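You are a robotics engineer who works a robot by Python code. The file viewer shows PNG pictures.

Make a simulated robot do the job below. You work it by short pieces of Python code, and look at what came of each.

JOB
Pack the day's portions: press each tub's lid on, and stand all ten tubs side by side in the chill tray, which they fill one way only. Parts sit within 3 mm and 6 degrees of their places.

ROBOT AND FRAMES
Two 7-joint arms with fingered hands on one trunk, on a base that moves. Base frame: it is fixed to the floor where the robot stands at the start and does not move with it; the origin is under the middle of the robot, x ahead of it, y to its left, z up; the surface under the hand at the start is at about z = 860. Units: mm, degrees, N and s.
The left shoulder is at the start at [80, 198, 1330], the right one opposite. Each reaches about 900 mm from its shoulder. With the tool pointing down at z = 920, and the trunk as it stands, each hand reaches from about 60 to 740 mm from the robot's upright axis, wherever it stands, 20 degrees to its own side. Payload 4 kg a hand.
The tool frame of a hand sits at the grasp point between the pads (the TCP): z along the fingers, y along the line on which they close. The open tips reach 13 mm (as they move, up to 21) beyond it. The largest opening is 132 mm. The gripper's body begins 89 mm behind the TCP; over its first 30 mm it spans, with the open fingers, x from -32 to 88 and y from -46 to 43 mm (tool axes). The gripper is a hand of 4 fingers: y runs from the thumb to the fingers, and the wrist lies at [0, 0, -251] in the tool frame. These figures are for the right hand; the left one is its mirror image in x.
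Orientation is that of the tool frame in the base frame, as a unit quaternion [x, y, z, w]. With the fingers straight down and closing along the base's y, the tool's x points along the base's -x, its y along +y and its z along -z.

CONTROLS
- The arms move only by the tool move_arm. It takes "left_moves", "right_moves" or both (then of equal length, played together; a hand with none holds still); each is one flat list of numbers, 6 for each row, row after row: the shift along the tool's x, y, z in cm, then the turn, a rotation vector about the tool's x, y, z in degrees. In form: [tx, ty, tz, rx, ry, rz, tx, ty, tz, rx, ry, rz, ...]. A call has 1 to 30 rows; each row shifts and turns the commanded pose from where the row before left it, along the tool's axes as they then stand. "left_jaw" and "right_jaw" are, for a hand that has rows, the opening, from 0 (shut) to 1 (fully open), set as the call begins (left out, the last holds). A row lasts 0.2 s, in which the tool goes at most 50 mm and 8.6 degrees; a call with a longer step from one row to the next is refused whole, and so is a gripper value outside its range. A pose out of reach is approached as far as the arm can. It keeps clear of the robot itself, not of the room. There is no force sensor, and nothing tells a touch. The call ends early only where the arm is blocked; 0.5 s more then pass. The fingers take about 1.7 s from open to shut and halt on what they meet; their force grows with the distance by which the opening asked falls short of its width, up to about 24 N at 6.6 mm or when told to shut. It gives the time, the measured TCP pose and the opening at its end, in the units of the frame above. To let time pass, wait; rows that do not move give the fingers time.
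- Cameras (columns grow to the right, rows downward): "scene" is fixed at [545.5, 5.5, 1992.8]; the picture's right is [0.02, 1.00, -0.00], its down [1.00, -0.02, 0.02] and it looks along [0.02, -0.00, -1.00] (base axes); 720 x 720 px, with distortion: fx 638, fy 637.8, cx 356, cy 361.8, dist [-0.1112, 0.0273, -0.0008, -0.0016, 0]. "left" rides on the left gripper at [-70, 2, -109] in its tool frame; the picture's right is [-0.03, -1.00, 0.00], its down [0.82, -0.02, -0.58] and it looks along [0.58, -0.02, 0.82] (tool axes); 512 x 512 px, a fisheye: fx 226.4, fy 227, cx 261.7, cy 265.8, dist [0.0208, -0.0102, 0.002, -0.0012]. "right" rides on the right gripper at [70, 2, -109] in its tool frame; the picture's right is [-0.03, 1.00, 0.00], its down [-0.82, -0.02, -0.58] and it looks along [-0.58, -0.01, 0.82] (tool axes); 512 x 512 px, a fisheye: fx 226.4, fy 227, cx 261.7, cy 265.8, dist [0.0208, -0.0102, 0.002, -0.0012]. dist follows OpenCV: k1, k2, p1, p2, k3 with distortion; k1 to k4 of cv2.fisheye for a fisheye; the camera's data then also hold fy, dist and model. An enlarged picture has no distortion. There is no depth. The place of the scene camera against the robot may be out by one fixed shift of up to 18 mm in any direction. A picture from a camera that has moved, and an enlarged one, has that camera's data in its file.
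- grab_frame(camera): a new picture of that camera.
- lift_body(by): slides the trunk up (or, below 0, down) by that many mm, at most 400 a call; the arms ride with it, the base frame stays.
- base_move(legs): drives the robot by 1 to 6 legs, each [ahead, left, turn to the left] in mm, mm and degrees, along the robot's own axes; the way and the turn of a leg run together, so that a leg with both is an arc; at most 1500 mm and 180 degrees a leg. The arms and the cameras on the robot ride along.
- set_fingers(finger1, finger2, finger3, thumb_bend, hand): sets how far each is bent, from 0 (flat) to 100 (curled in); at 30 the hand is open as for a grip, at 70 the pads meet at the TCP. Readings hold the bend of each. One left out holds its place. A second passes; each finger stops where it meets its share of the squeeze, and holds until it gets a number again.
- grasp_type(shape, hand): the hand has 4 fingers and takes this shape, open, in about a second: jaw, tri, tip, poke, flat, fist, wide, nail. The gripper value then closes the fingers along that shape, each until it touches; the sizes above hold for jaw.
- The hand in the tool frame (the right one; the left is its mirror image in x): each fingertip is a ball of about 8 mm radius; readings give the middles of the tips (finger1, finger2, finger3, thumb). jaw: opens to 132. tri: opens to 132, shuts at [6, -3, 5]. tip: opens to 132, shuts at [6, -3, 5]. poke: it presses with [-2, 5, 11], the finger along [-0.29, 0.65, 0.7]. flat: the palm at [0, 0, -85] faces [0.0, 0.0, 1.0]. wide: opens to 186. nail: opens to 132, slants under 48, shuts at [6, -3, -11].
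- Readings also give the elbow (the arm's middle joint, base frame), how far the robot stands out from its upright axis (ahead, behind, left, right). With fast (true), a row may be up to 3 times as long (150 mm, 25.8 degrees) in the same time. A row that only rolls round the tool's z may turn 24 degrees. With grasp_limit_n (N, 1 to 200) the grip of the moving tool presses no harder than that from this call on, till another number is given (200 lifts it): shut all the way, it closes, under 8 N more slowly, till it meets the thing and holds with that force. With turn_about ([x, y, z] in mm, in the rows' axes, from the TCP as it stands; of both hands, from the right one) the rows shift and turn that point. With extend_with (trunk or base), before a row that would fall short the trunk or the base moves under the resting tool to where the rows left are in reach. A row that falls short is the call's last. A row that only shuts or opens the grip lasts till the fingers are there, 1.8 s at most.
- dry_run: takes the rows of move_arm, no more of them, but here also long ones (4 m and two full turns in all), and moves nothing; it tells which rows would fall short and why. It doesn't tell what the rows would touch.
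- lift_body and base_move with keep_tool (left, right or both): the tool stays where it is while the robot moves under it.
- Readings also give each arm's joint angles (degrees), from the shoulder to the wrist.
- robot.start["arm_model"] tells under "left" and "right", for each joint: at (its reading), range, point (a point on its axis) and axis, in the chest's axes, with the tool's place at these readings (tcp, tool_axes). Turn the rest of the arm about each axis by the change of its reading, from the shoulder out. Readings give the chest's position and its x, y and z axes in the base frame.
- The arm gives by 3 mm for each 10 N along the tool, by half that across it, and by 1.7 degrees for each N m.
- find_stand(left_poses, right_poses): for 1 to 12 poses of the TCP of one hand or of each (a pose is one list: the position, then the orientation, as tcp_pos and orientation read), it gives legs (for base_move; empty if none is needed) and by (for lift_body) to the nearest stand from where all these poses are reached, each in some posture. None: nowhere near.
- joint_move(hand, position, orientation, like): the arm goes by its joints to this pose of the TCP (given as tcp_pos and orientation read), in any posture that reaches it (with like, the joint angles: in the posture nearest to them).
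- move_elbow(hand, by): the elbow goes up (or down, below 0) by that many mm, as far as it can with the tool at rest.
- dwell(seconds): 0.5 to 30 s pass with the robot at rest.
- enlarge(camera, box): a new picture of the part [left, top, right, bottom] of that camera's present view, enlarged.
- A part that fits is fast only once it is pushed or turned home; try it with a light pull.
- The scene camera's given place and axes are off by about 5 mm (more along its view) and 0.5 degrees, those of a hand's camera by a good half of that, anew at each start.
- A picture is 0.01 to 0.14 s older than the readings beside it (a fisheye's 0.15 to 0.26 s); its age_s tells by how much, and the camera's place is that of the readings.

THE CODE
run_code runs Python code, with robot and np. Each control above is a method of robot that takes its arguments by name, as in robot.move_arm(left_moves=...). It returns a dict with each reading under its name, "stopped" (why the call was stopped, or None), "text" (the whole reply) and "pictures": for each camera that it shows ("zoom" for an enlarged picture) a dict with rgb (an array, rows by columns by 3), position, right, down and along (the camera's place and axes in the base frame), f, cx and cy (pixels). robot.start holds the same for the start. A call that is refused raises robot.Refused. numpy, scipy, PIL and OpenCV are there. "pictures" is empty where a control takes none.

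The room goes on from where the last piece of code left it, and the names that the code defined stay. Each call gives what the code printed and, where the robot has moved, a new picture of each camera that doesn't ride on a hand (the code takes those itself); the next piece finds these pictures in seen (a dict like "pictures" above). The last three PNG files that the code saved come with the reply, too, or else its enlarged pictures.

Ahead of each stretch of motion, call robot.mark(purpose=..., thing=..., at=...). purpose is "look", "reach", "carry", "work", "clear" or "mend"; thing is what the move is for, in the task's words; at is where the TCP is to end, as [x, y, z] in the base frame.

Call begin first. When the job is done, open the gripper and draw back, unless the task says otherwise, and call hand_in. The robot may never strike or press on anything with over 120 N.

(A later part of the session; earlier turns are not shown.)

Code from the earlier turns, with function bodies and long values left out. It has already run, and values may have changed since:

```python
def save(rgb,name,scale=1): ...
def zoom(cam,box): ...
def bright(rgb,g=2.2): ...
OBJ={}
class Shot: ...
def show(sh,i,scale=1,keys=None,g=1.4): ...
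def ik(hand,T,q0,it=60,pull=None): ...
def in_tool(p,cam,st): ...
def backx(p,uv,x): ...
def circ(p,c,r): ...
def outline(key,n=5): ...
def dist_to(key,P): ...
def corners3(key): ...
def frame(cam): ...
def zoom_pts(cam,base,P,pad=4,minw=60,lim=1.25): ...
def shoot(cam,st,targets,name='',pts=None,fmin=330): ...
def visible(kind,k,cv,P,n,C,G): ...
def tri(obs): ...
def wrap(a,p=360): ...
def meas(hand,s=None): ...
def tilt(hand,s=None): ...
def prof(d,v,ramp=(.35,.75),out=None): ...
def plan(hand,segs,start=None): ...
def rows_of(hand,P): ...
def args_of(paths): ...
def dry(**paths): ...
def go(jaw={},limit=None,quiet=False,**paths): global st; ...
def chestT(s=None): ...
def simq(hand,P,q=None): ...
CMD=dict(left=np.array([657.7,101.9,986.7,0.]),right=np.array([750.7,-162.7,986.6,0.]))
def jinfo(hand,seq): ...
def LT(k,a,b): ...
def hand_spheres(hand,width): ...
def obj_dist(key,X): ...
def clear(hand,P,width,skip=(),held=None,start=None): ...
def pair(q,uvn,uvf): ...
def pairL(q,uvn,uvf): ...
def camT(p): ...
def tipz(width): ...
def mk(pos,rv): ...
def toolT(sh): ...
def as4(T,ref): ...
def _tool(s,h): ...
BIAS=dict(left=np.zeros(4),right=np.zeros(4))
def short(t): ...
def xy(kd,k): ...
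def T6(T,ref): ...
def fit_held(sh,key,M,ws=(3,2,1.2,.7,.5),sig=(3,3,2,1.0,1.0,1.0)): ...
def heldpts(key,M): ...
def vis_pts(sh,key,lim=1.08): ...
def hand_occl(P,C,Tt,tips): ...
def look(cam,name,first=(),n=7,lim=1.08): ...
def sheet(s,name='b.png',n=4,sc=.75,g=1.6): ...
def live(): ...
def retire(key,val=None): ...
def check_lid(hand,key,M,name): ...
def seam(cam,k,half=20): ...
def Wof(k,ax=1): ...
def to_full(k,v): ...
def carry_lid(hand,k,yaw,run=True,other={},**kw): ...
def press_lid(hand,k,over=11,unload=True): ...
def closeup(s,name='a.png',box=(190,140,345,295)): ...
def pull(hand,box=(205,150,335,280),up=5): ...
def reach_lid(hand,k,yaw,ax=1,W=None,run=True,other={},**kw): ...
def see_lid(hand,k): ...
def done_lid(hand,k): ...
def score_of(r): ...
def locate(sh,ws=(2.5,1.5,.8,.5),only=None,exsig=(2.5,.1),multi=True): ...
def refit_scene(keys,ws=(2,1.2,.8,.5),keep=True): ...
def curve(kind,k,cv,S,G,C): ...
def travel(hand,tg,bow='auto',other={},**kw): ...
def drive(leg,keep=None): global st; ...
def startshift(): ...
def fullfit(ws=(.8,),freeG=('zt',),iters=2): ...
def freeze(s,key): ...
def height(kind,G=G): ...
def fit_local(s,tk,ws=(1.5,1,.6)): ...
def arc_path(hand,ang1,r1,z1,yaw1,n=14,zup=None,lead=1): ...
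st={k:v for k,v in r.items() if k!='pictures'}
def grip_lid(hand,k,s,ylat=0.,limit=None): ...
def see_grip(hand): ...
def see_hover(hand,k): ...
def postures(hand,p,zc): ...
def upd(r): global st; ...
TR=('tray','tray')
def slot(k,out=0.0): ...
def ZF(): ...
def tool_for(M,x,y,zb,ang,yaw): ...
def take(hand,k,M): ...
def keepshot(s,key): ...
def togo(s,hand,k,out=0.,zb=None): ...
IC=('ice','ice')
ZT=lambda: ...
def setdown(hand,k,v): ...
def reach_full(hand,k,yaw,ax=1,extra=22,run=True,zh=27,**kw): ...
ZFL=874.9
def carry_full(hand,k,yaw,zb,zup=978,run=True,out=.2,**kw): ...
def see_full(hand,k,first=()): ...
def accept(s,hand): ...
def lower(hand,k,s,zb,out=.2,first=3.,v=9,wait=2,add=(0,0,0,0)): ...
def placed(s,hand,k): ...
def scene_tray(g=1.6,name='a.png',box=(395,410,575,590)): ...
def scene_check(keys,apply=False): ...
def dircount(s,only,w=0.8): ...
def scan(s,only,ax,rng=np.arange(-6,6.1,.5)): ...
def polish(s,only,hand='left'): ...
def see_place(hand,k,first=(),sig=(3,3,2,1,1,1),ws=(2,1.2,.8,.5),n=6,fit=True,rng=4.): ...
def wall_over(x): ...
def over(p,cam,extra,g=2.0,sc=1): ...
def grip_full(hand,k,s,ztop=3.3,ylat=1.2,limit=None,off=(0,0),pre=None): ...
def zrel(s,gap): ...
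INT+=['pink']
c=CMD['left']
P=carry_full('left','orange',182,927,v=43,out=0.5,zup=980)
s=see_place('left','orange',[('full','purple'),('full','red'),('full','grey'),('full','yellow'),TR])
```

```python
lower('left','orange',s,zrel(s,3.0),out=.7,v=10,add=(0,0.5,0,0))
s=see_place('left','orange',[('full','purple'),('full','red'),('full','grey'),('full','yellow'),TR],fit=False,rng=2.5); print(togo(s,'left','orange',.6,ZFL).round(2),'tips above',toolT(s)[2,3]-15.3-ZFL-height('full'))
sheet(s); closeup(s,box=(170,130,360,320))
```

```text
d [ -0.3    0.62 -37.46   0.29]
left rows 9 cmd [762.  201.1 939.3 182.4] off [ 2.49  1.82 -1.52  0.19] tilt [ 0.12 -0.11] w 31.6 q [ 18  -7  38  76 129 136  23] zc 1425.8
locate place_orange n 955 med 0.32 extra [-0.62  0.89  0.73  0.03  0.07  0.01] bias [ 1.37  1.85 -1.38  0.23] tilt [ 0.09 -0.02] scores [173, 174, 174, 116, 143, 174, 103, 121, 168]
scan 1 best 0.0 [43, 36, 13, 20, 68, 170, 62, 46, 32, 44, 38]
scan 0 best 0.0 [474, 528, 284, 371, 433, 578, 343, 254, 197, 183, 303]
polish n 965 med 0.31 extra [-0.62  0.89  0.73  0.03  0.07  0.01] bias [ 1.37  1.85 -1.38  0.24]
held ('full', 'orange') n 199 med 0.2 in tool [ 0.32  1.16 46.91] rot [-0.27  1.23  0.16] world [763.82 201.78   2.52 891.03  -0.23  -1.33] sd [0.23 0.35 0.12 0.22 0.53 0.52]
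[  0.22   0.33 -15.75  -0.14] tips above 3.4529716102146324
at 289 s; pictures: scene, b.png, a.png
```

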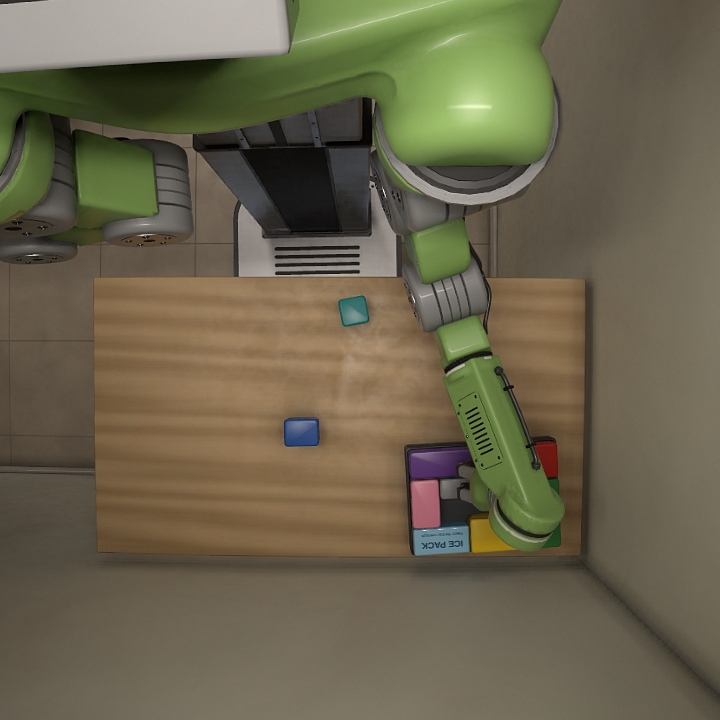

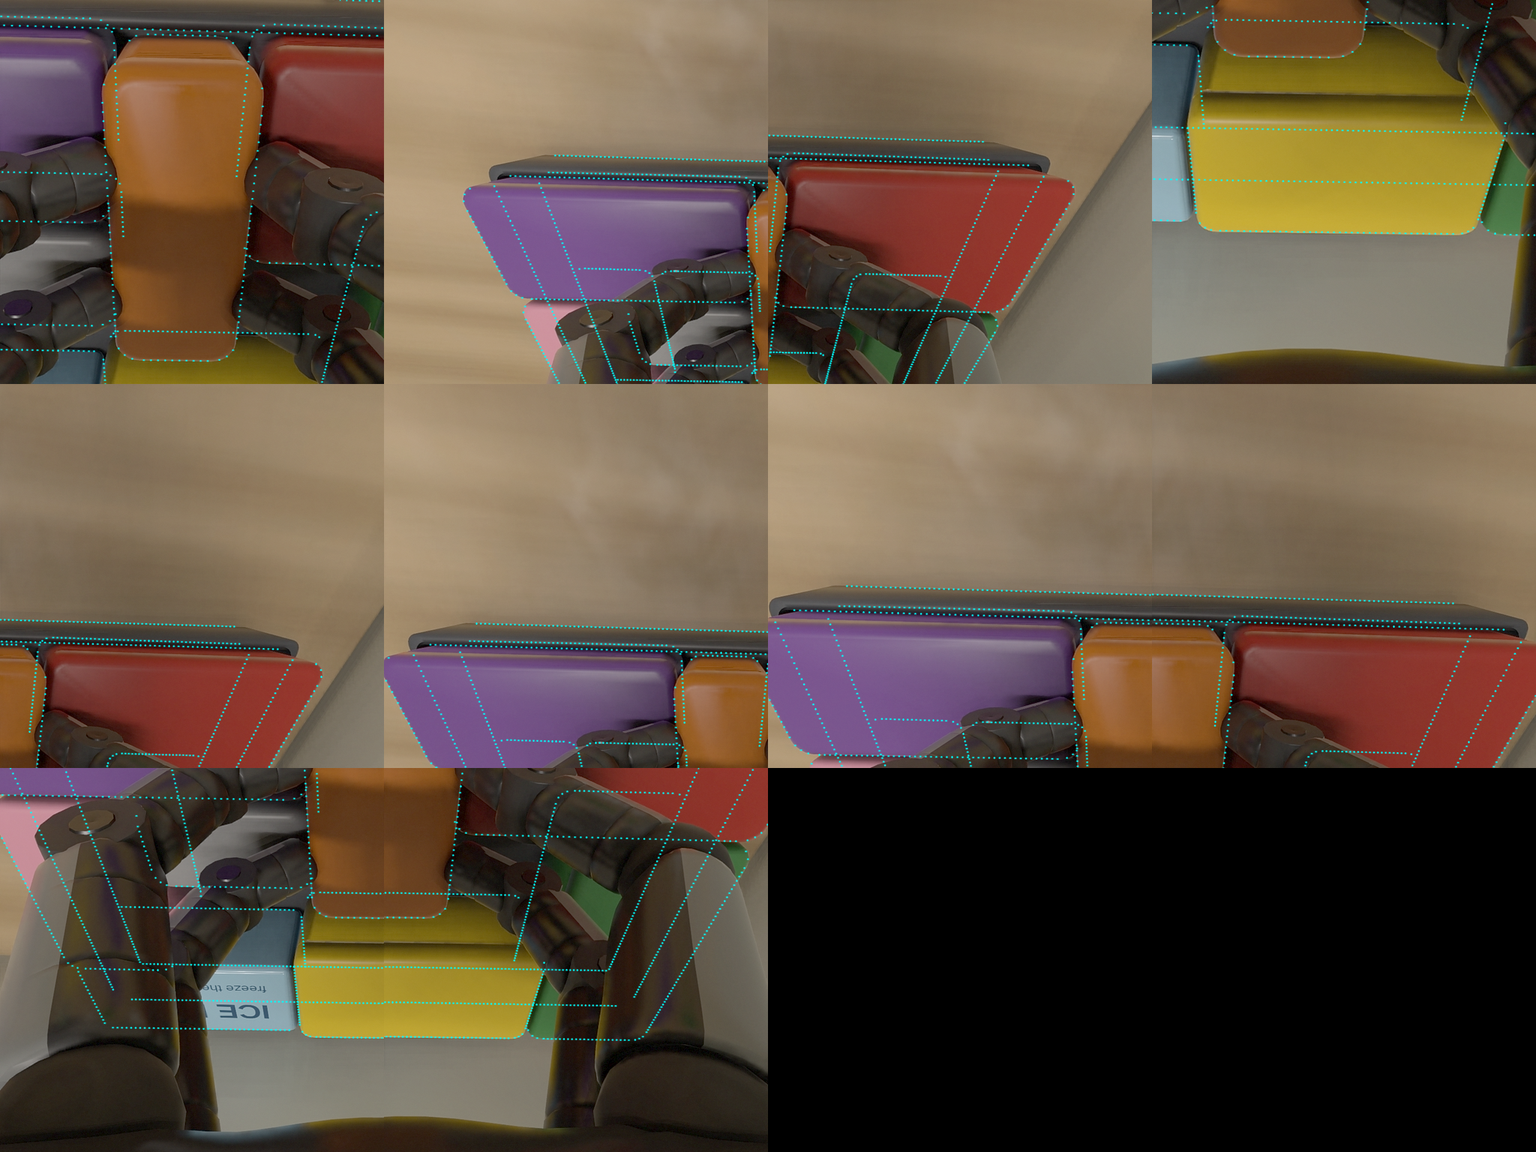

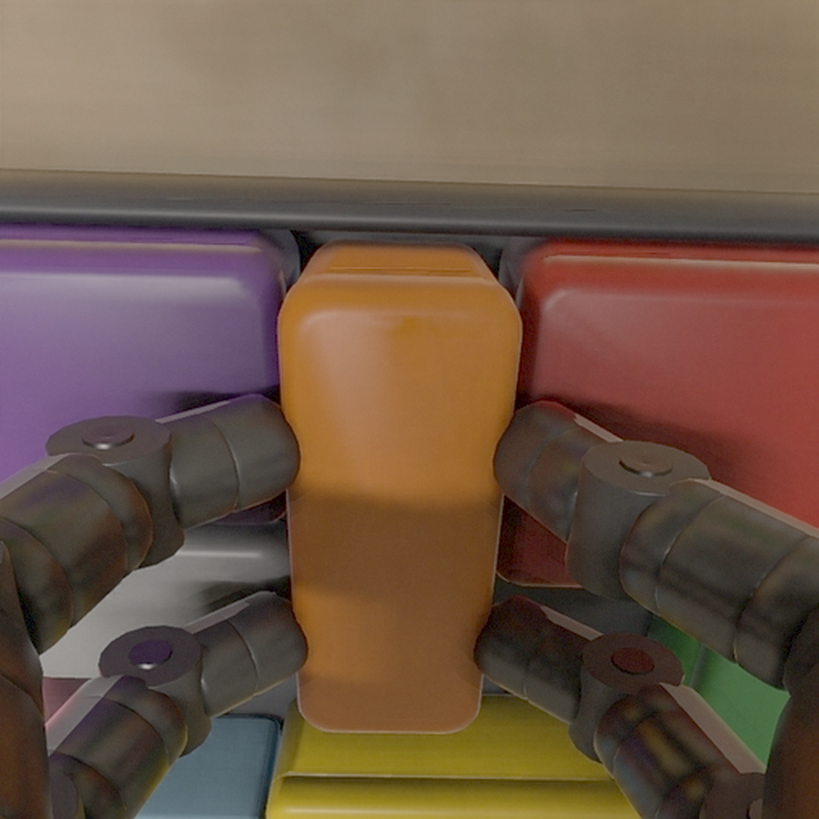

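```python
placed(s,'left','orange')
BIAS['left']=np.array([2.2,0.3,-1.0,0.2])
P,W=reach_full('left','blue',180,ax=0,extra=22,zup=958,lead=2,run=False,bow=(15,0))
assert 'every row' in dry(left=P)
P,W=reach_full('left','blue',180,ax=0,extra=22,zup=958,lead=2,bow=(15,0))
s=see_full('left','blue'); print(s.ok); sheet(s)
INT+=['orange']
r=scene_check([('full',k) for k in INT]+[TR])
sh=scene_tray()
```

```text
orange placed [763.87 201.81   2.6  890.65  -0.3   -0.89] vs slot [-0.48 -0.47  0.14]
W 80.7 rows 17 every row is in reach {'red_full': 13.1, 'purple_full': 13.1, 'grey_full': 13.1, 'pink_full': 18.3}
at grip {'blue_full': 10.7, 'tray_tray': 116.4, 'purple_full': 118.8, 'pink_full': 137.6}
W 80.7 rows 17 every row is in reach {'red_full': 13.1, 'purple_full': 13.1, 'grey_full': 13.1, 'pink_full': 18.3}
at grip {'blue_full': 10.7, 'tray_tray': 116.4, 'purple_full': 118.8, 'pink_full': 137.6}
left rows 17 cmd [ 692.2 -107.2  931.2  180.2] off [ 3.84 -0.14 -1.07  0.25] tilt [ 0.34 -0.11] w 78.0 q [-31 -10  30  90 126 140  67] zc 1428.5
locate at_blue n 727 med 0.49 extra [-1.14 -0.25 -0.15  0.07 -0.    0.16] bias [ 1.08 -0.07 -1.04  0.25] tilt [0.31 0.03] scores [198, 199, 197, 196, 205, 200, 202, 196, 110]
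local ('full', 'blue') [-0.04  0.04  0.01] n 88 med 0.97
True
grey change [-0.11  0.01 -0.04] vs slot [ 0.3  -0.22  0.17] n 39 med 0.17
green change [-0.11 -0.04  0.04] vs slot [ 0.32  0.78 -0.2 ] n 111 med 0.23
red change [-0.07 -0.14 -0.1 ] vs slot [-1.1   0.1  -0.39] n 125 med 0.27
purple change [-0.03  0.17  0.35] vs slot [-1.19 -0.51  0.7 ] n 135 med 0.79
yellow change [0.13 0.1  0.03] vs slot [0.63 0.4  0.16] n 118 med 0.31
pink change [-0.08 -0.   -0.01] vs slot [ 0.08 -0.4  -0.27] n 92 med 0.35
orange change [ 0.45 -0.39 -0.1 ] vs slot [-0.03 -0.85  0.04] n 63 med 0.22
tray change [-0.33  0.7  -0.7 ]  n 267 med 0.74
at 294 s; pictures: scene, b.png, a.png
```

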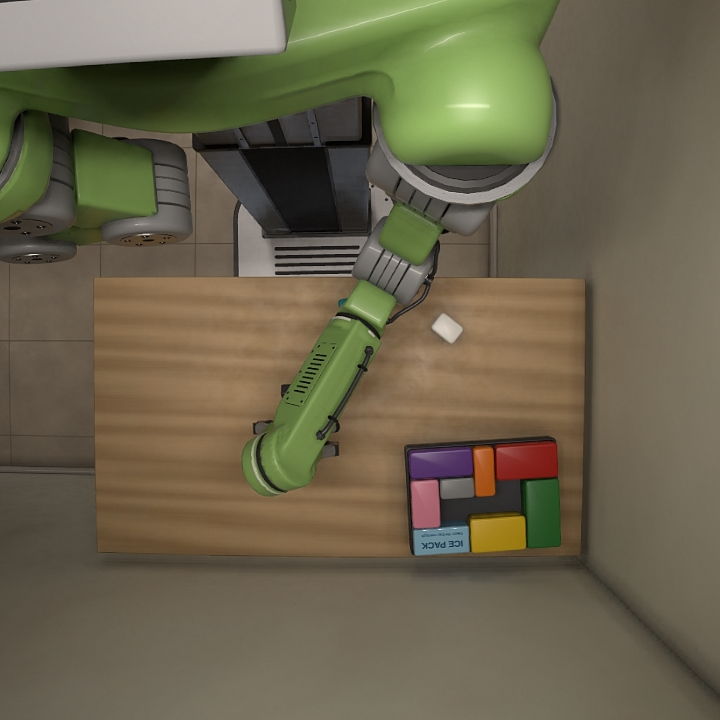

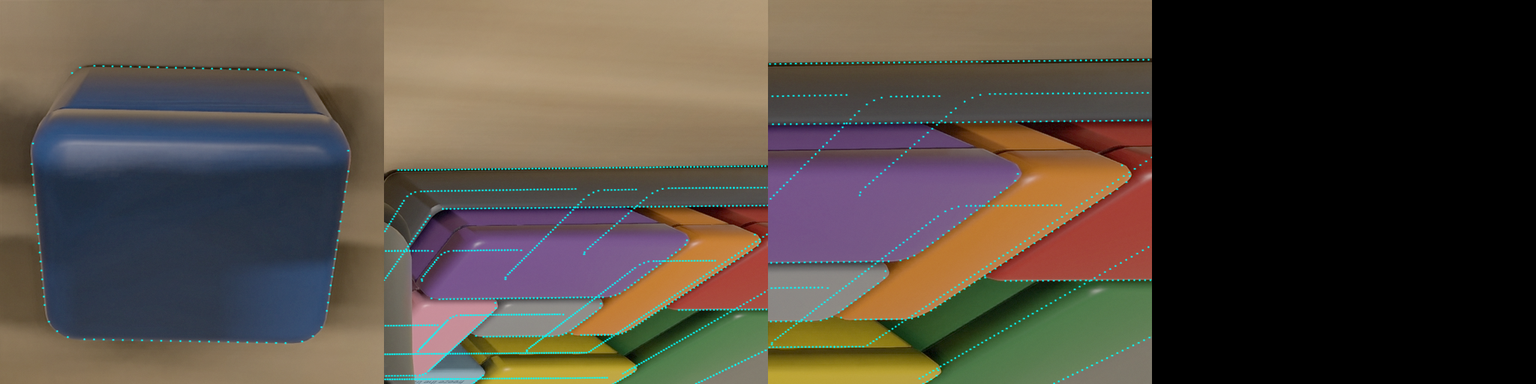

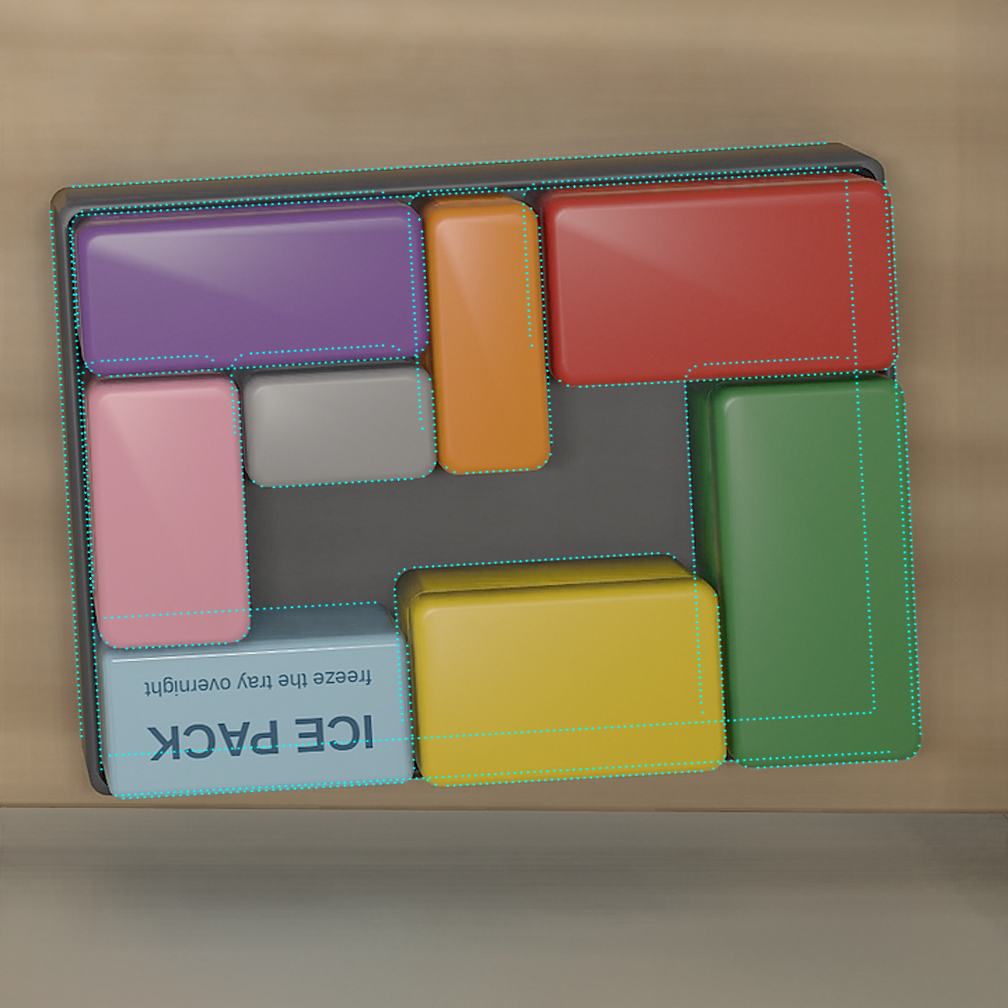

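```python
OBJ[('full','orange')][:3]+=[.35,-.3,-.08]
M=grip_full('left','blue',s,ztop=4.2,ylat=.8)
BIAS['left']=np.array([2.0,2.7,-1.3,0.2])
P=carry_full('left','blue',92,927,run=False,v=42,out=0,zup=980)
assert 'every row' in dry(left=P) and 49<st['left_gripper_width']<57
s=look('left','grip',[('full','blue')],n=1); closeup(s,box=(170,130,360,320))
```

```text
left rows 2 cmd [ 693.2 -106.   908.4  180.2] off [ 4.37 -0.05 -1.81  0.28] tilt [ 0.34 -0.11] w 52.4 q [-31  -9  25  89 130 134  71] zc 1428.5
[[-18.4, 35.7, 5.3], [17.9, 34.9, 4.4], [17.8, -33.8, 5.0], [-17.6, -33.1, 4.9]]
rows 19 every row is in reach {'red_full': 9.1, 'orange_full': 9.1, 'yellow_full': 9.9, 'green_full': 10.3}
at 296 s; pictures: scene, a.png
```

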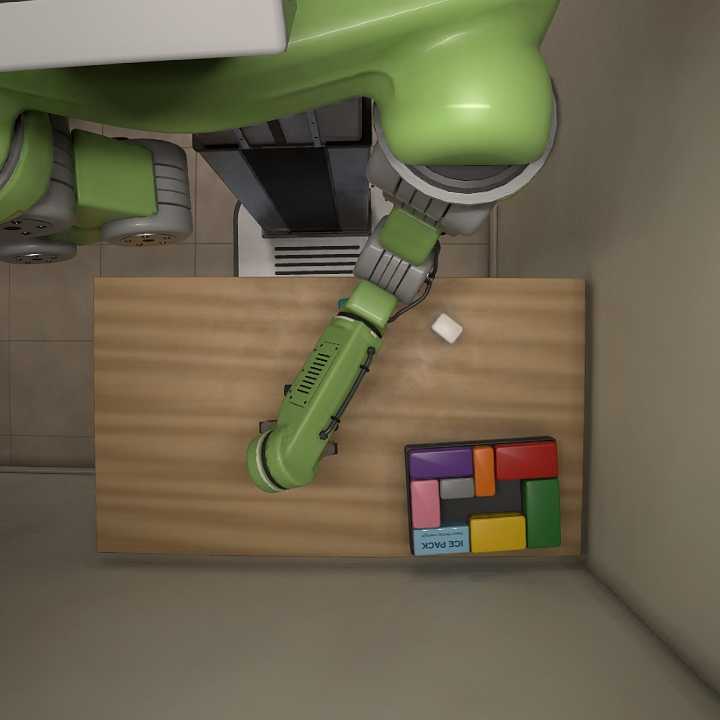

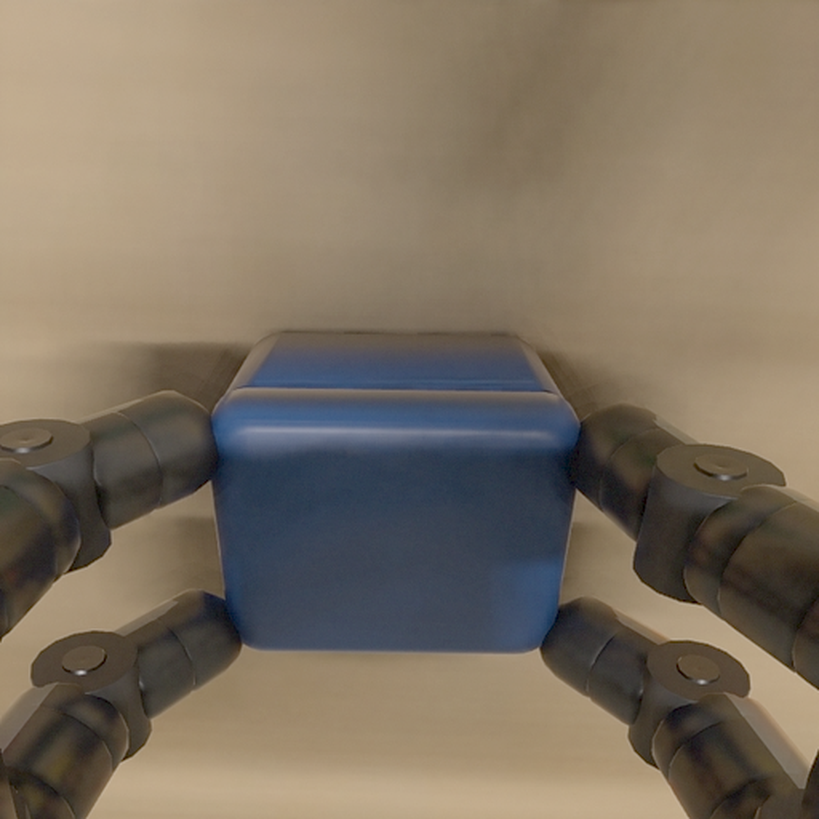

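```python
P=carry_full('left','blue',92,927,v=42,out=0,zup=980)
NB=[('full','green'),('full','red'),('full','yellow'),('full','orange'),('full','pink')]
s=see_place('left','blue',NB); print(togo(s,'left','blue',0,ZFL).round(2))
sheet(s)
```

```text
rows 19 every row is in reach {'red_full': 9.1, 'orange_full': 9.1, 'yellow_full': 9.9, 'green_full': 10.3}
left rows 19 cmd [809.3 243.6 976.8  92.3] off [ 2.49  1.27 -2.29  0.34] tilt [ 0.01 -0.49] w 52.2 q [ 22   0  53  52 132 132 -67] zc 1427.9
locate place_blue n 1550 med 0.43 extra [ 0.79  1.28  0.98 -0.02  0.08 -0.05] bias [ 2.57  2.31 -1.37  0.18] tilt [ 0.01 -0.36] scores [502, 491, 493, 333, 309, 497, 384, 383, 488]
scan 1 best 0.0 [245, 322, 343, 322, 426, 321, 332, 462, 655, 518, 179, 255, 372, 472, 342, 323, 268]
scan 0 best 0.0 [61, 91, 119, 139, 195, 240, 124, 177, 475, 187, 174, 150, 190, 95, 178, 139, 91]
polish n 1543 med 0.44 extra [ 0.84  1.28  1.02 -0.01  0.09 -0.06] bias [ 2.58  2.33 -1.34  0.17]
held ('full', 'blue') n 226 med 0.26 in tool [-0.21  1.23 48.65] rot [-0.26 -0.46 89.6 ] world [ 810.65  245.81 -177.17  926.8     0.11   -0.1 ] sd [0.33 0.22 0.45 0.21 0.55 0.56]
[ -0.1    0.52 -51.9   -0.37]
at 300 s; pictures: scene, b.png
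```

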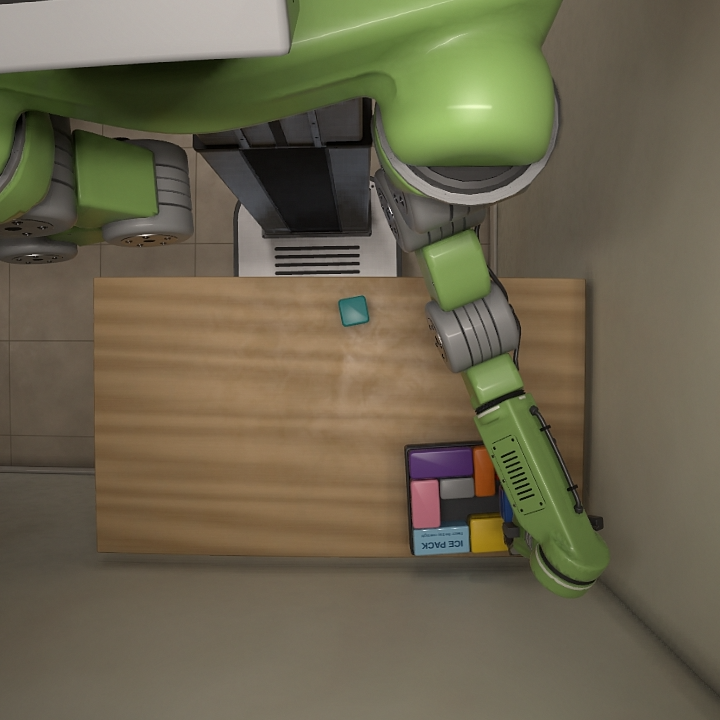

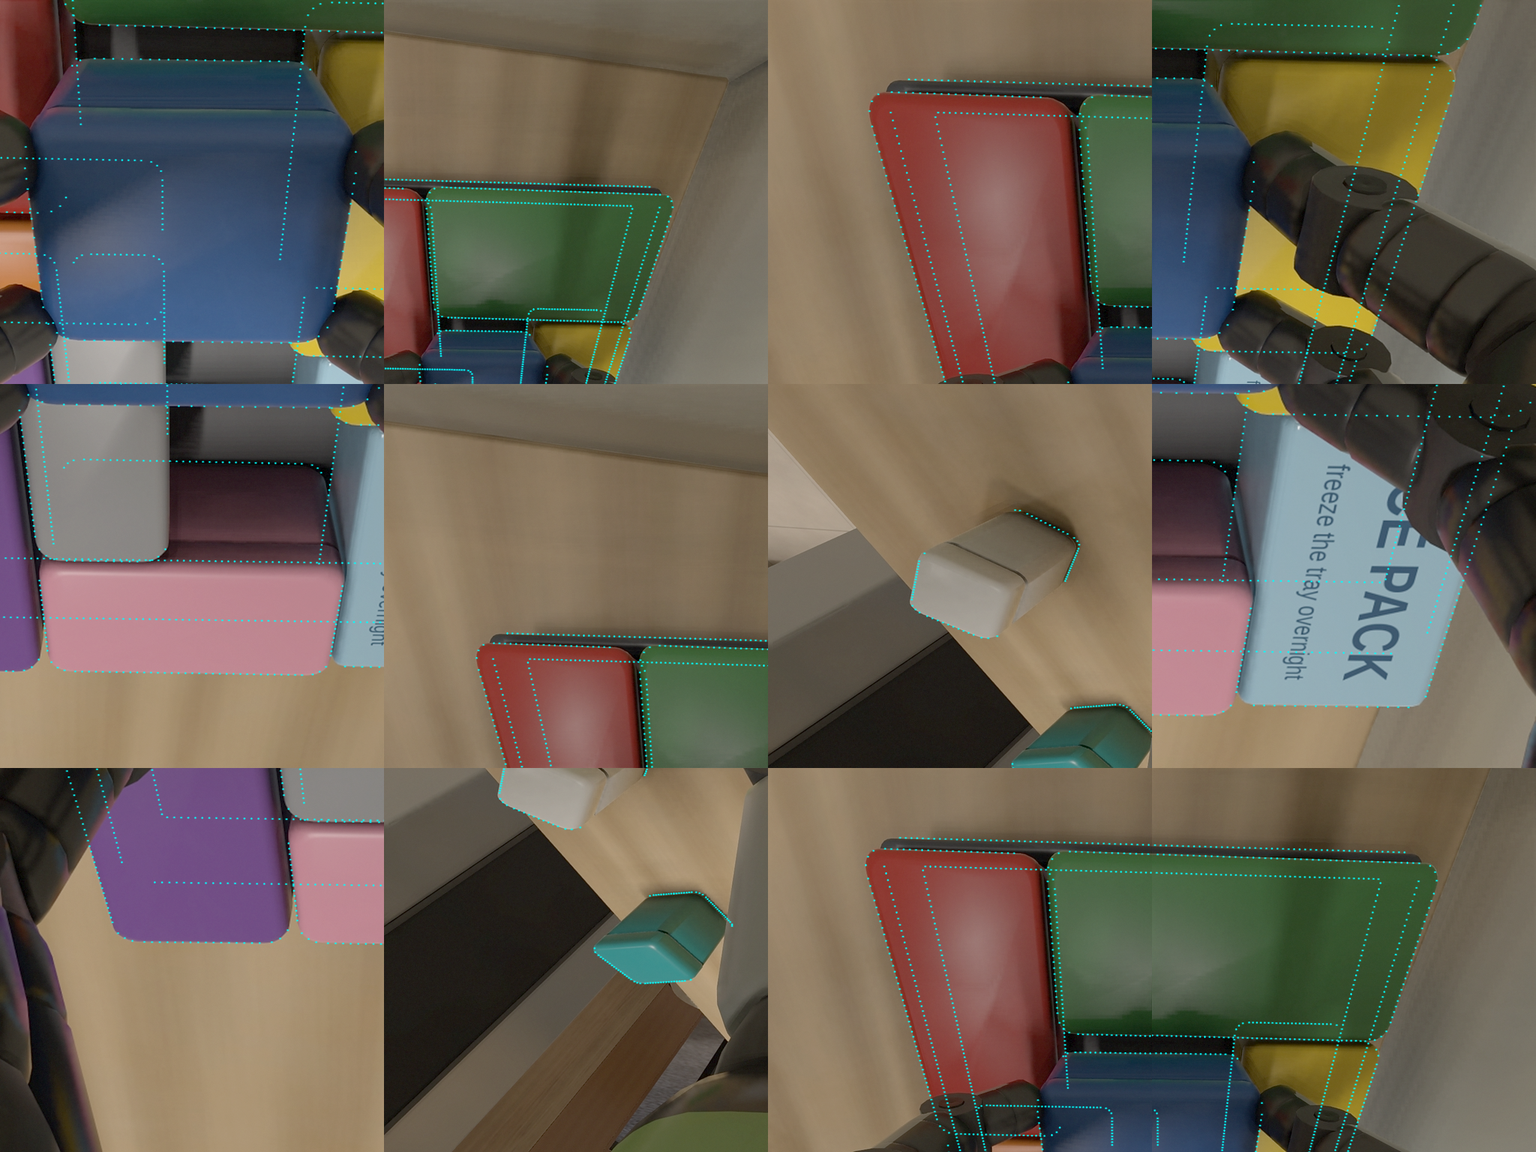

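```python
lower('left','blue',s,zrel(s,2.7),out=0,v=10,add=(-0.25,0.95,0,0))
s=see_place('left','blue',NB,fit=False,rng=2.5); print(togo(s,'left','blue',0,ZFL).round(2),'tips above',toolT(s)[2,3]-15.3-ZFL-height('full'))
closeup(s,box=(170,130,360,320)); save(show(s,0,1.2,g=1.8),'b.png')
```

```text
d [ -0.35   1.47 -38.26  -0.37]
left rows 10 cmd [809.  245.1 938.5  91.9] off [ 2.34  0.6  -2.32  0.22] tilt [0.08 0.08] w 52.2 q [ 21   1  46  52 137 124 -63] zc 1427.9
locate place_blue n 1054 med 0.52 extra [ 0.94  2.35  0.45  0.14 -0.03 -0.05] bias [ 1.85  2.36 -2.51  0.1 ] tilt [0.08 0.36] scores [210, 273, 272, 233, 152, 265, 190, 198, 291]
scan 1 best 0.0 [217, 255, 412, 257, 264, 528, 330, 162, 242, 279, 274]
scan 0 best 0.0 [77, 74, 86, 115, 136, 246, 142, 112, 113, 106, 121]
polish n 1066 med 0.66 extra [ 0.91  2.42  0.47  0.12 -0.04 -0.04] bias [ 1.85  2.39 -2.46  0.11]
held ('full', 'blue') n 102 med 0.17 in tool [-0.76  1.21 47.91] rot [-0.19 -0.44 89.56] world [809.65 248.49 182.43 888.16   0.75  -0.23] sd [0.4  0.45 0.55 0.22 0.94 0.68]
[  0.94  -1.35 -12.51   0.06] tips above 1.574766789608958
at 302 s; pictures: scene, a.png, b.png
```

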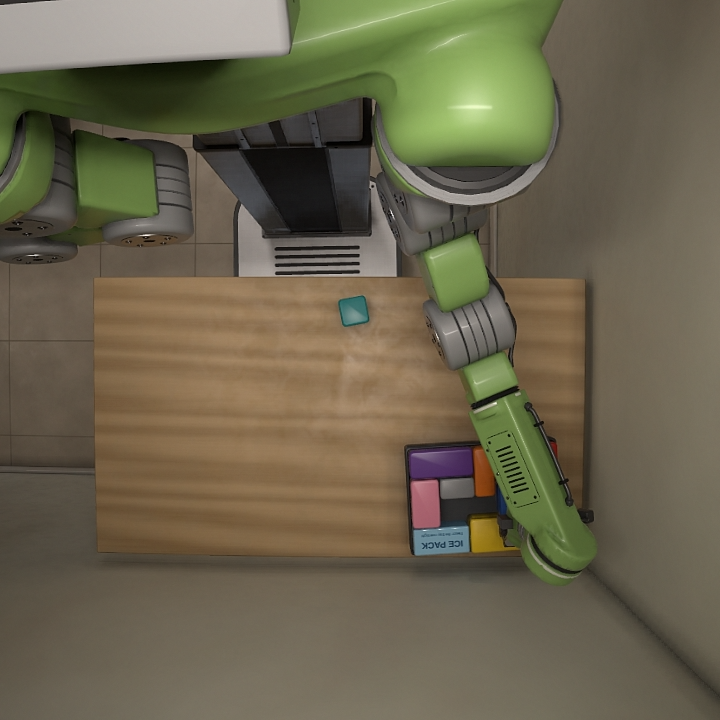

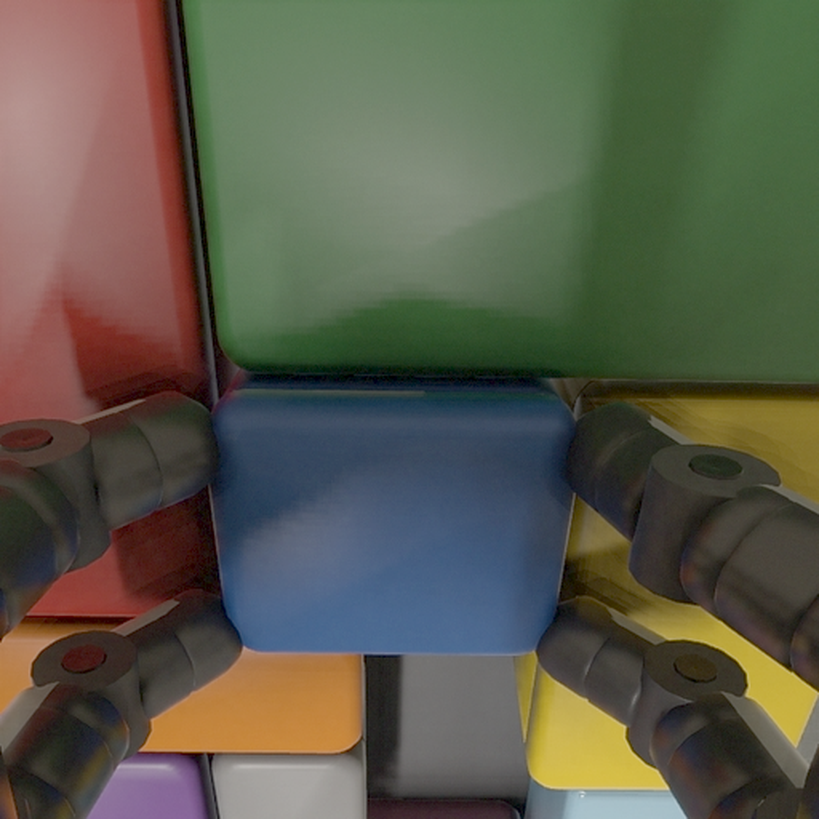

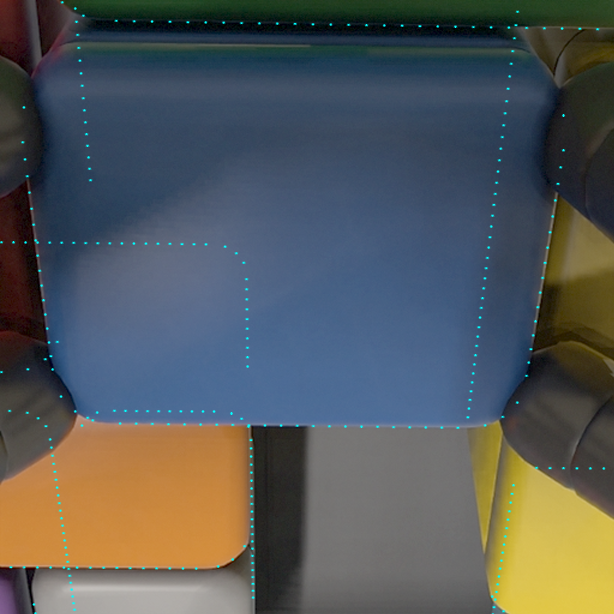

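```python
def chain(sh):
    o=np.array([-sh[0],-sh[1],0,0.]); t=OBJ[('full','teal')]; w=OBJ[('full','white')]; a=slot('teal'); b=slot('white'); c=CMD['left']
    L=[c+[0,0,25,0],[t[0],t[1],950,100]+o,[t[0],t[1],906,100]+o,[t[0],t[1],980,100]+o,[a[0],a[1],980,92]+o,[a[0],a[1],934,92]+o,[a[0],a[1],960,92]+o,
       [w[0],w[1],955,51]+o,[w[0],w[1],906,51]+o,[w[0],w[1],980,51]+o,[b[0],b[1],980,92]+o,[b[0],b[1],934,92]+o]
    return [np.array(p,float) for p in L]
for sh in ((-105,100),(-115,100),(-125,100),(-115,120),(-125,130),(-115,70),(-125,40)):
    print(sh,short(dry(left=chain(sh)))[:260])
print(st['robot x, y, heading'],st['stands out'],st['chest position'])
```

```text
(-105, 100) every row is in reach
(-115, 100) every row is in reach
(-125, 100) every row is in reach
(-115, 120) every row is in reach
(-125, 130) every row is in reach
(-115, 70) every row is in reach
(-125, 40) every row is in reach
[300.1, -119.0, -0.1] [576.0, 275.0, 459.0, 668.0] [305.7, -118.2, 1427.9]
at 302 s; pictures: scene
```

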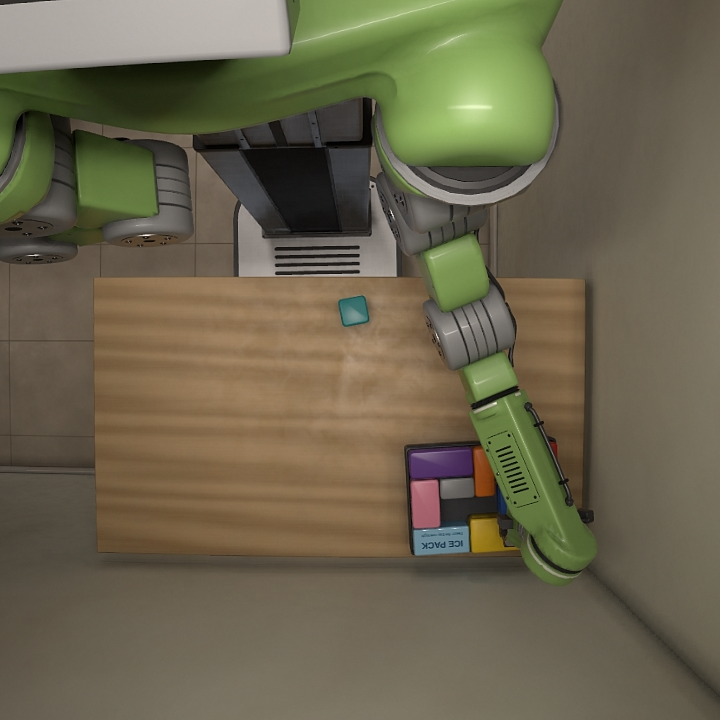

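```python
placed(s,'left','blue')
BIAS['left']=np.array([2.0,0.3,-0.8,0.2])
t=OBJ[('full','teal')]; tg=np.array([t[0]+115,t[1]-100,940,t[2]])
P=travel('left',tg,zup=958,lead=2,bow=(25,-12)); print(len(P),short(dry(left=P)),clear('left',P[4:],72,start=P[3]))
assert 'every row' in dry(left=P)
robot.mark(purpose='reach',thing='teal tub',at=[float(t[0]),float(t[1]),940.])
go(left=P,jaw={'left':72})
drive([-115,100,0])
INT+=['blue']
r=scene_check([('full',k) for k in INT])
sh=scene_tray()
```

```text
blue placed [809.65 247.95 182.39 887.41   0.81  -0.2 ] vs slot [ -0.86   1.66 179.94]
16 every row is in reach {'red_full': 22.4, 'orange_full': 22.4, 'yellow_full': 22.4, 'blue_full': 23.0}
left rows 16 cmd [ 602.4 -114.3  940.8   99.7] off [ 3.91 -0.23 -1.4  -0.16] tilt [ 0. -0.] w 71.6 q [-41 -32  47  92 128 138  -2] zc 1427.3
stopped None [190.3, -18.7, 0.1] [193.9, -24.7, 1427.5]
left cmd [487.4 -14.3 940.8  99.7] off [ 6.71 -4.73 -1.8  -0.16] tilt [-0.1   0.24] q [-41 -32  48  92 128 138  -2]
right cmd [ 301.2 -594.3 1055.    75. ] off [ 1.18 -2.45  3.    0.05] tilt [-0.37  0.29] q [  85  -27   85   57  116  152 -134]
grey change [-0.52 -1.2  -0.57] vs slot [-0.12 -1.43 -0.37] n 38 med 0.18
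green change [-0.12  0.01  0.  ] vs slot [ 0.31  0.83 -0.24] n 81 med 0.17
red change [ 0.03 -0.14  0.12] vs slot [-1.    0.1  -0.18] n 125 med 0.19
purple change [0.08 0.15 0.64] vs slot [-1.07 -0.54  0.99] n 129 med 0.88
yellow change [0.12 0.11 0.05] vs slot [0.62 0.4  0.17] n 100 med 0.25
pink change [-0.09 -0.16  0.24] vs slot [ 0.08 -0.55 -0.02] n 93 med 0.45
orange change [ 0.27 -0.82 -0.97] vs slot [ 0.14 -1.59 -0.9 ] n 64 med 0.22
blue change [-0.46  0.24 -0.43] vs slot [ -1.33   1.89 179.51] n 28 med 0.3
at 309 s; pictures: scene, a.png
```

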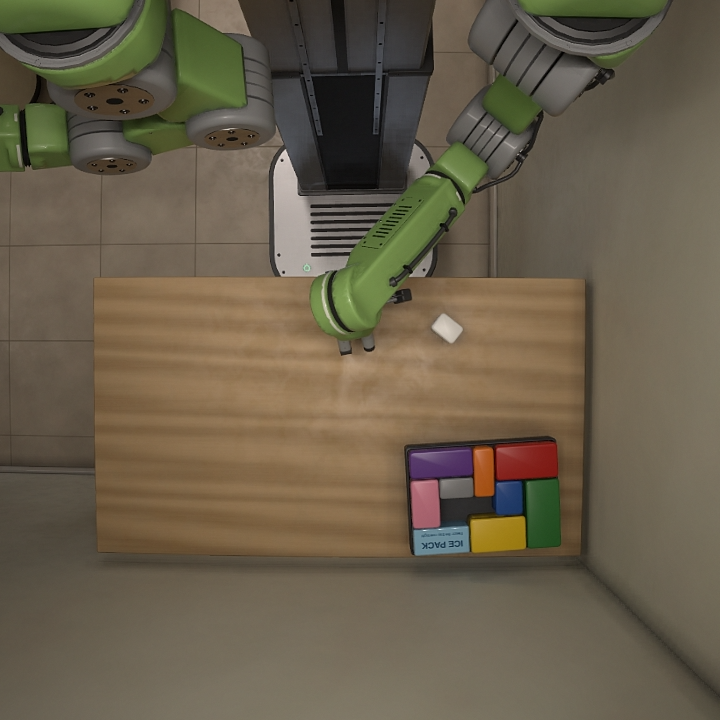

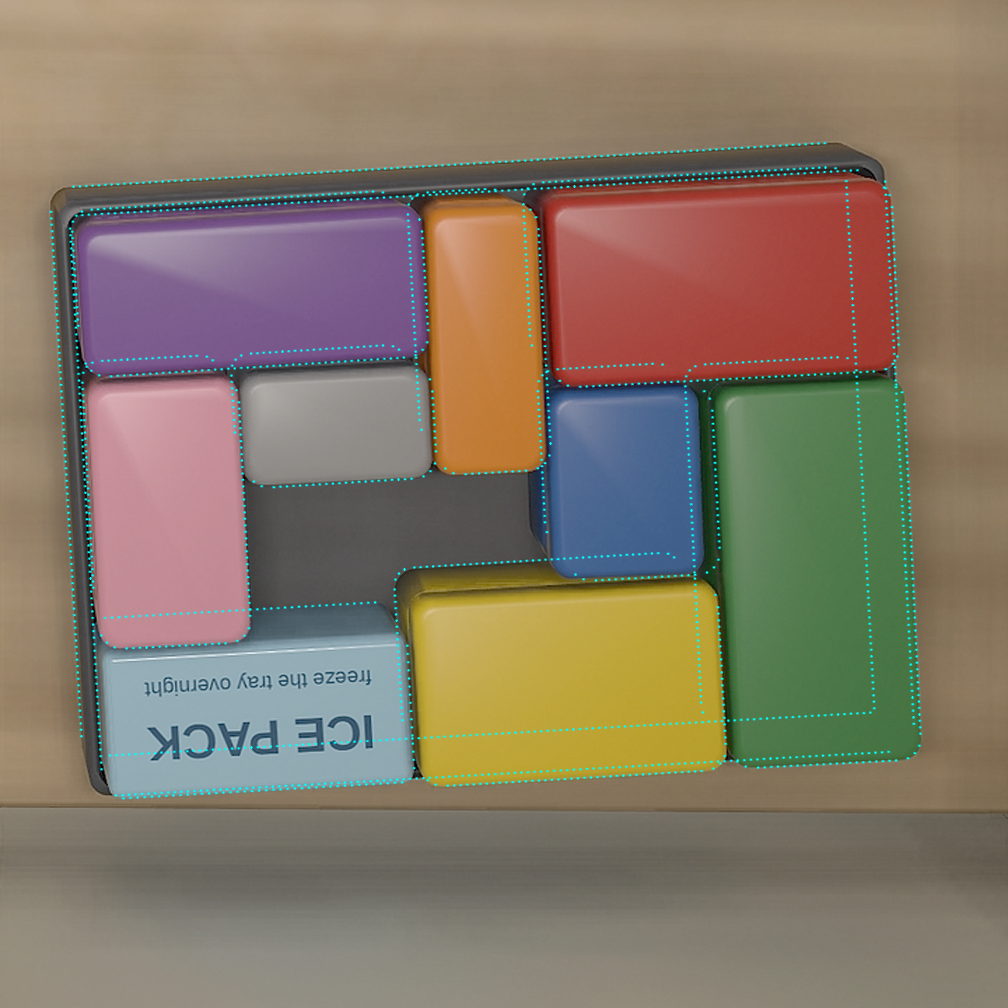

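```python
kb=('full','blue'); OBJ[kb][1]-=4.4; OBJ[kb][2]-=180
r=scene_check([('full',k) for k in ('blue','orange','grey')],apply=True)
r=scene_check([('full',k) for k in ('blue','orange','grey')],apply=True)
z=zoom('scene',[465,465,545,545]); sh=Shot('scene',[z],live(),st,'x'); save(np.hstack([bright(z['rgb'],1.7) if False else np.clip(z['rgb']*1.7,0,255).astype(np.uint8),show(sh,0,1,g=1.7)]),'a.png')
s=look('left','at_teal',[('full','teal')],n=6); sheet(s)
```

```text
blue change [-0.25 -0.08 -0.87] vs slot [-1.11 -2.82 -0.94] n 54 med 0.18
orange change [ 0.27 -0.83 -0.97] vs slot [ 0.14 -1.6  -0.91] n 63 med 0.22
grey change [-0.53 -1.2  -0.6 ] vs slot [-0.12 -1.43 -0.4 ] n 38 med 0.18
blue change [-0.02  0.01 -0.02] vs slot [-1.13 -2.82 -0.95] n 54 med 0.19
orange change [-0.   -0.   -0.03] vs slot [ 0.14 -1.6  -0.94] n 63 med 0.22
grey change [ 0.04  0.04 -0.04] vs slot [-0.08 -1.39 -0.43] n 39 med 0.2
at 309 s; pictures: a.png, b.png
```

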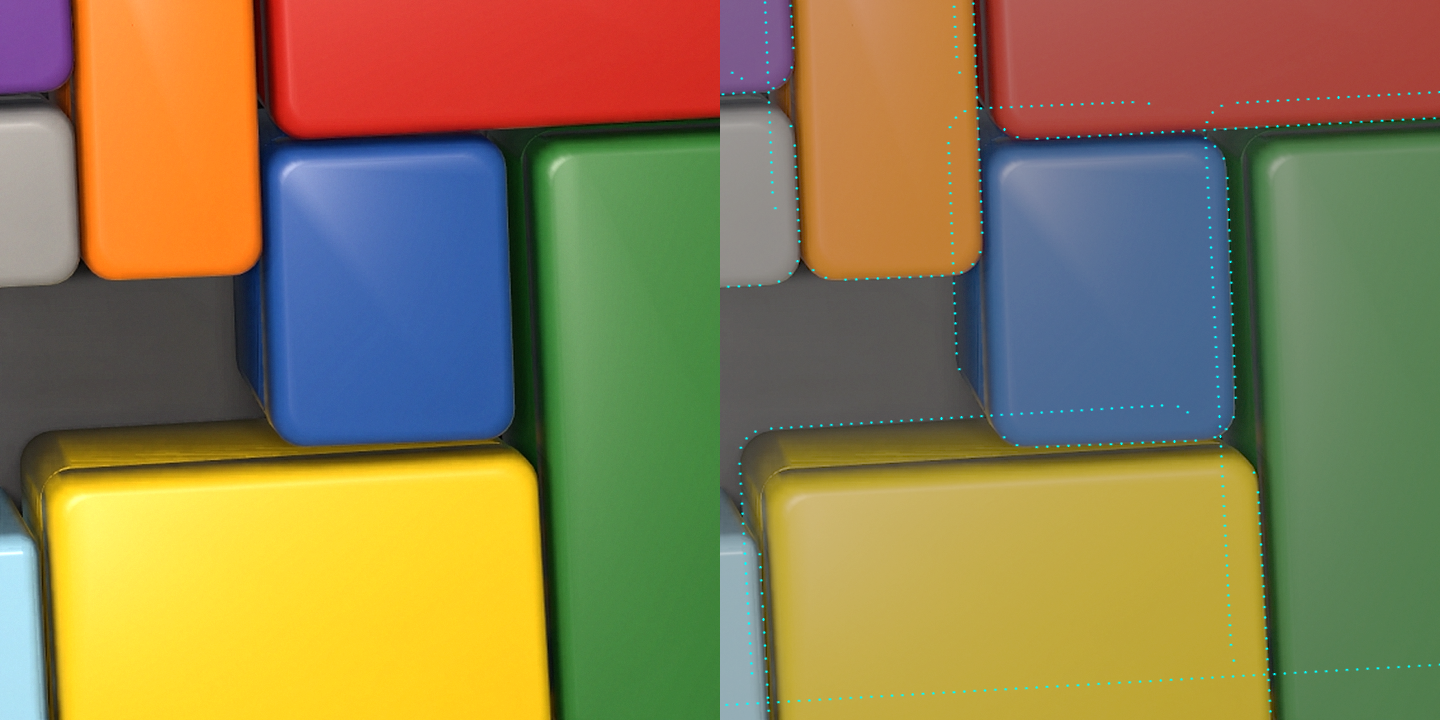

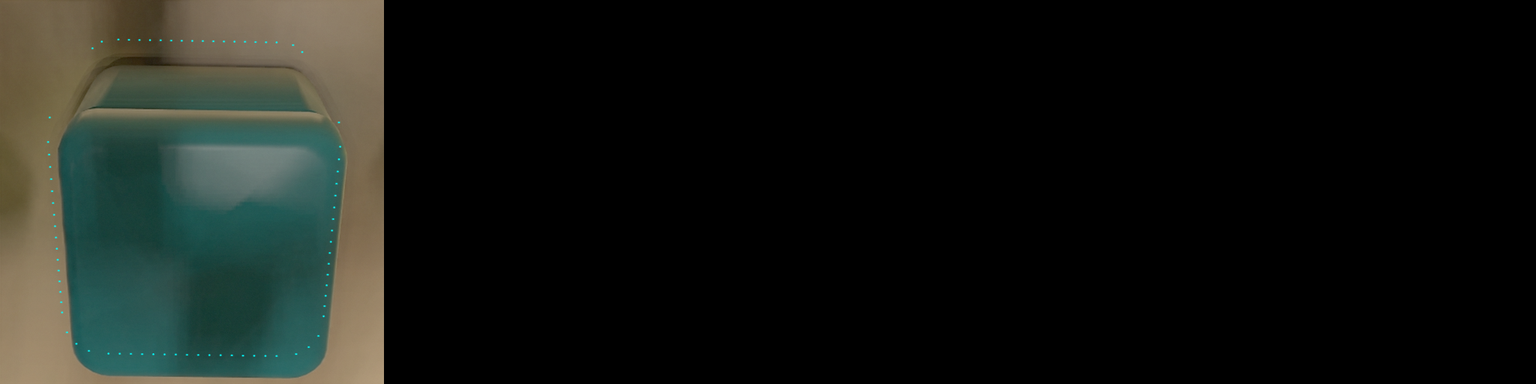

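```python
BIAS['left']=np.array([4.5,0.0,-1.0,0.0])
s=see_full('left','teal'); print(s.ok); sheet(s)
print(scene_check([('full','white')]))
```

```text
locate at_teal n 76 med 0.37 extra [-2.09  4.79  0.65  0.02  0.01 -0.  ] bias [ 4.54  0.24 -0.51 -0.12] tilt [-0.13  0.19] scores [23, 23, 24, 23, 24, 24, 12, 21, 23]
local ('full', 'teal') [ 0. -0. -0.] n 76 med 0.34
True
white change [-0.04 -0.07 -0.18]  n 61 med 0.44
{('full', 'white'): array([521.18, 143.8 ,  50.86])}
at 309 s; pictures: b.png
```

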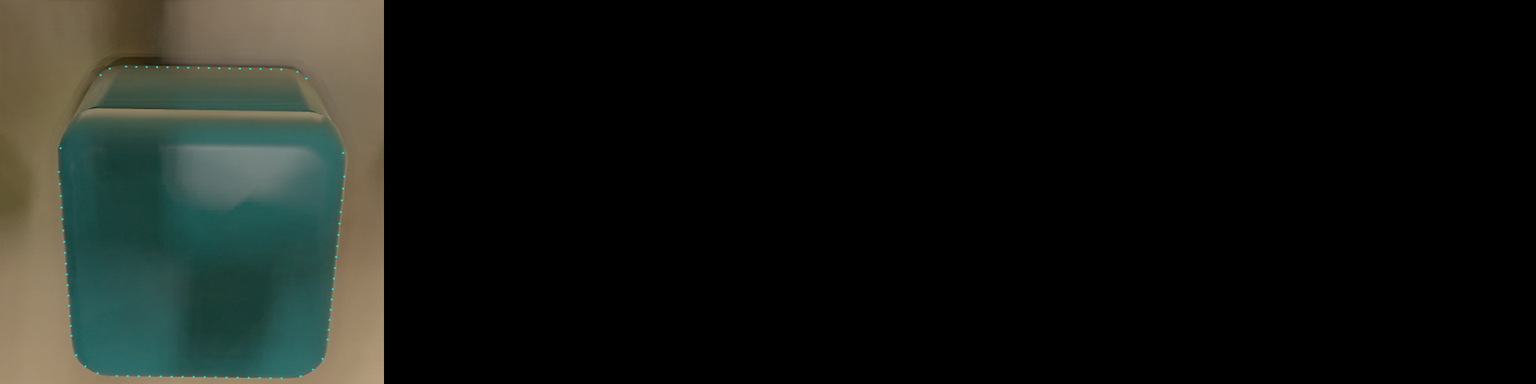

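```python
M=grip_full('left','teal',s,ztop=4.0,ylat=.8,limit=6)
BIAS['left']=np.array([4.5,1.5,-1.3,0.1])
P=carry_full('left','teal',182,927,run=False,v=42,out=0,zup=980); print(P[-5:].round(1))
s=look('left','grip',[('full','teal')],n=1); closeup(s,box=(170,130,360,320))
```

```text
left rows 2 cmd [485.6 -14.1 907.7 100. ] off [ 4.86 -0.11  0.52  0.09] tilt [0.16 0.01] w 43.4 q [-41 -29  40  93 132 132   3] zc 1421.7
[[-18.5, 29.1, 4.9], [17.6, 28.5, 5.4], [18.3, -28.6, 5.3], [-18.3, -29.1, 5.5]]
rows 18 every row is in reach {'grey_full': 9.1, 'pink_full': 9.1, 'yellow_full': 10.6, 'purple_full': 11.8}
[[791.1 132.7 980.  173.5]
 [816.3 144.8 976.6 179.5]
 [828.1 150.5 976.6 182.4]
 [828.1 150.5 976.6 182.4]
 [828.1 150.5 976.6 182.4]]
at 313 s; pictures: scene, a.png
```

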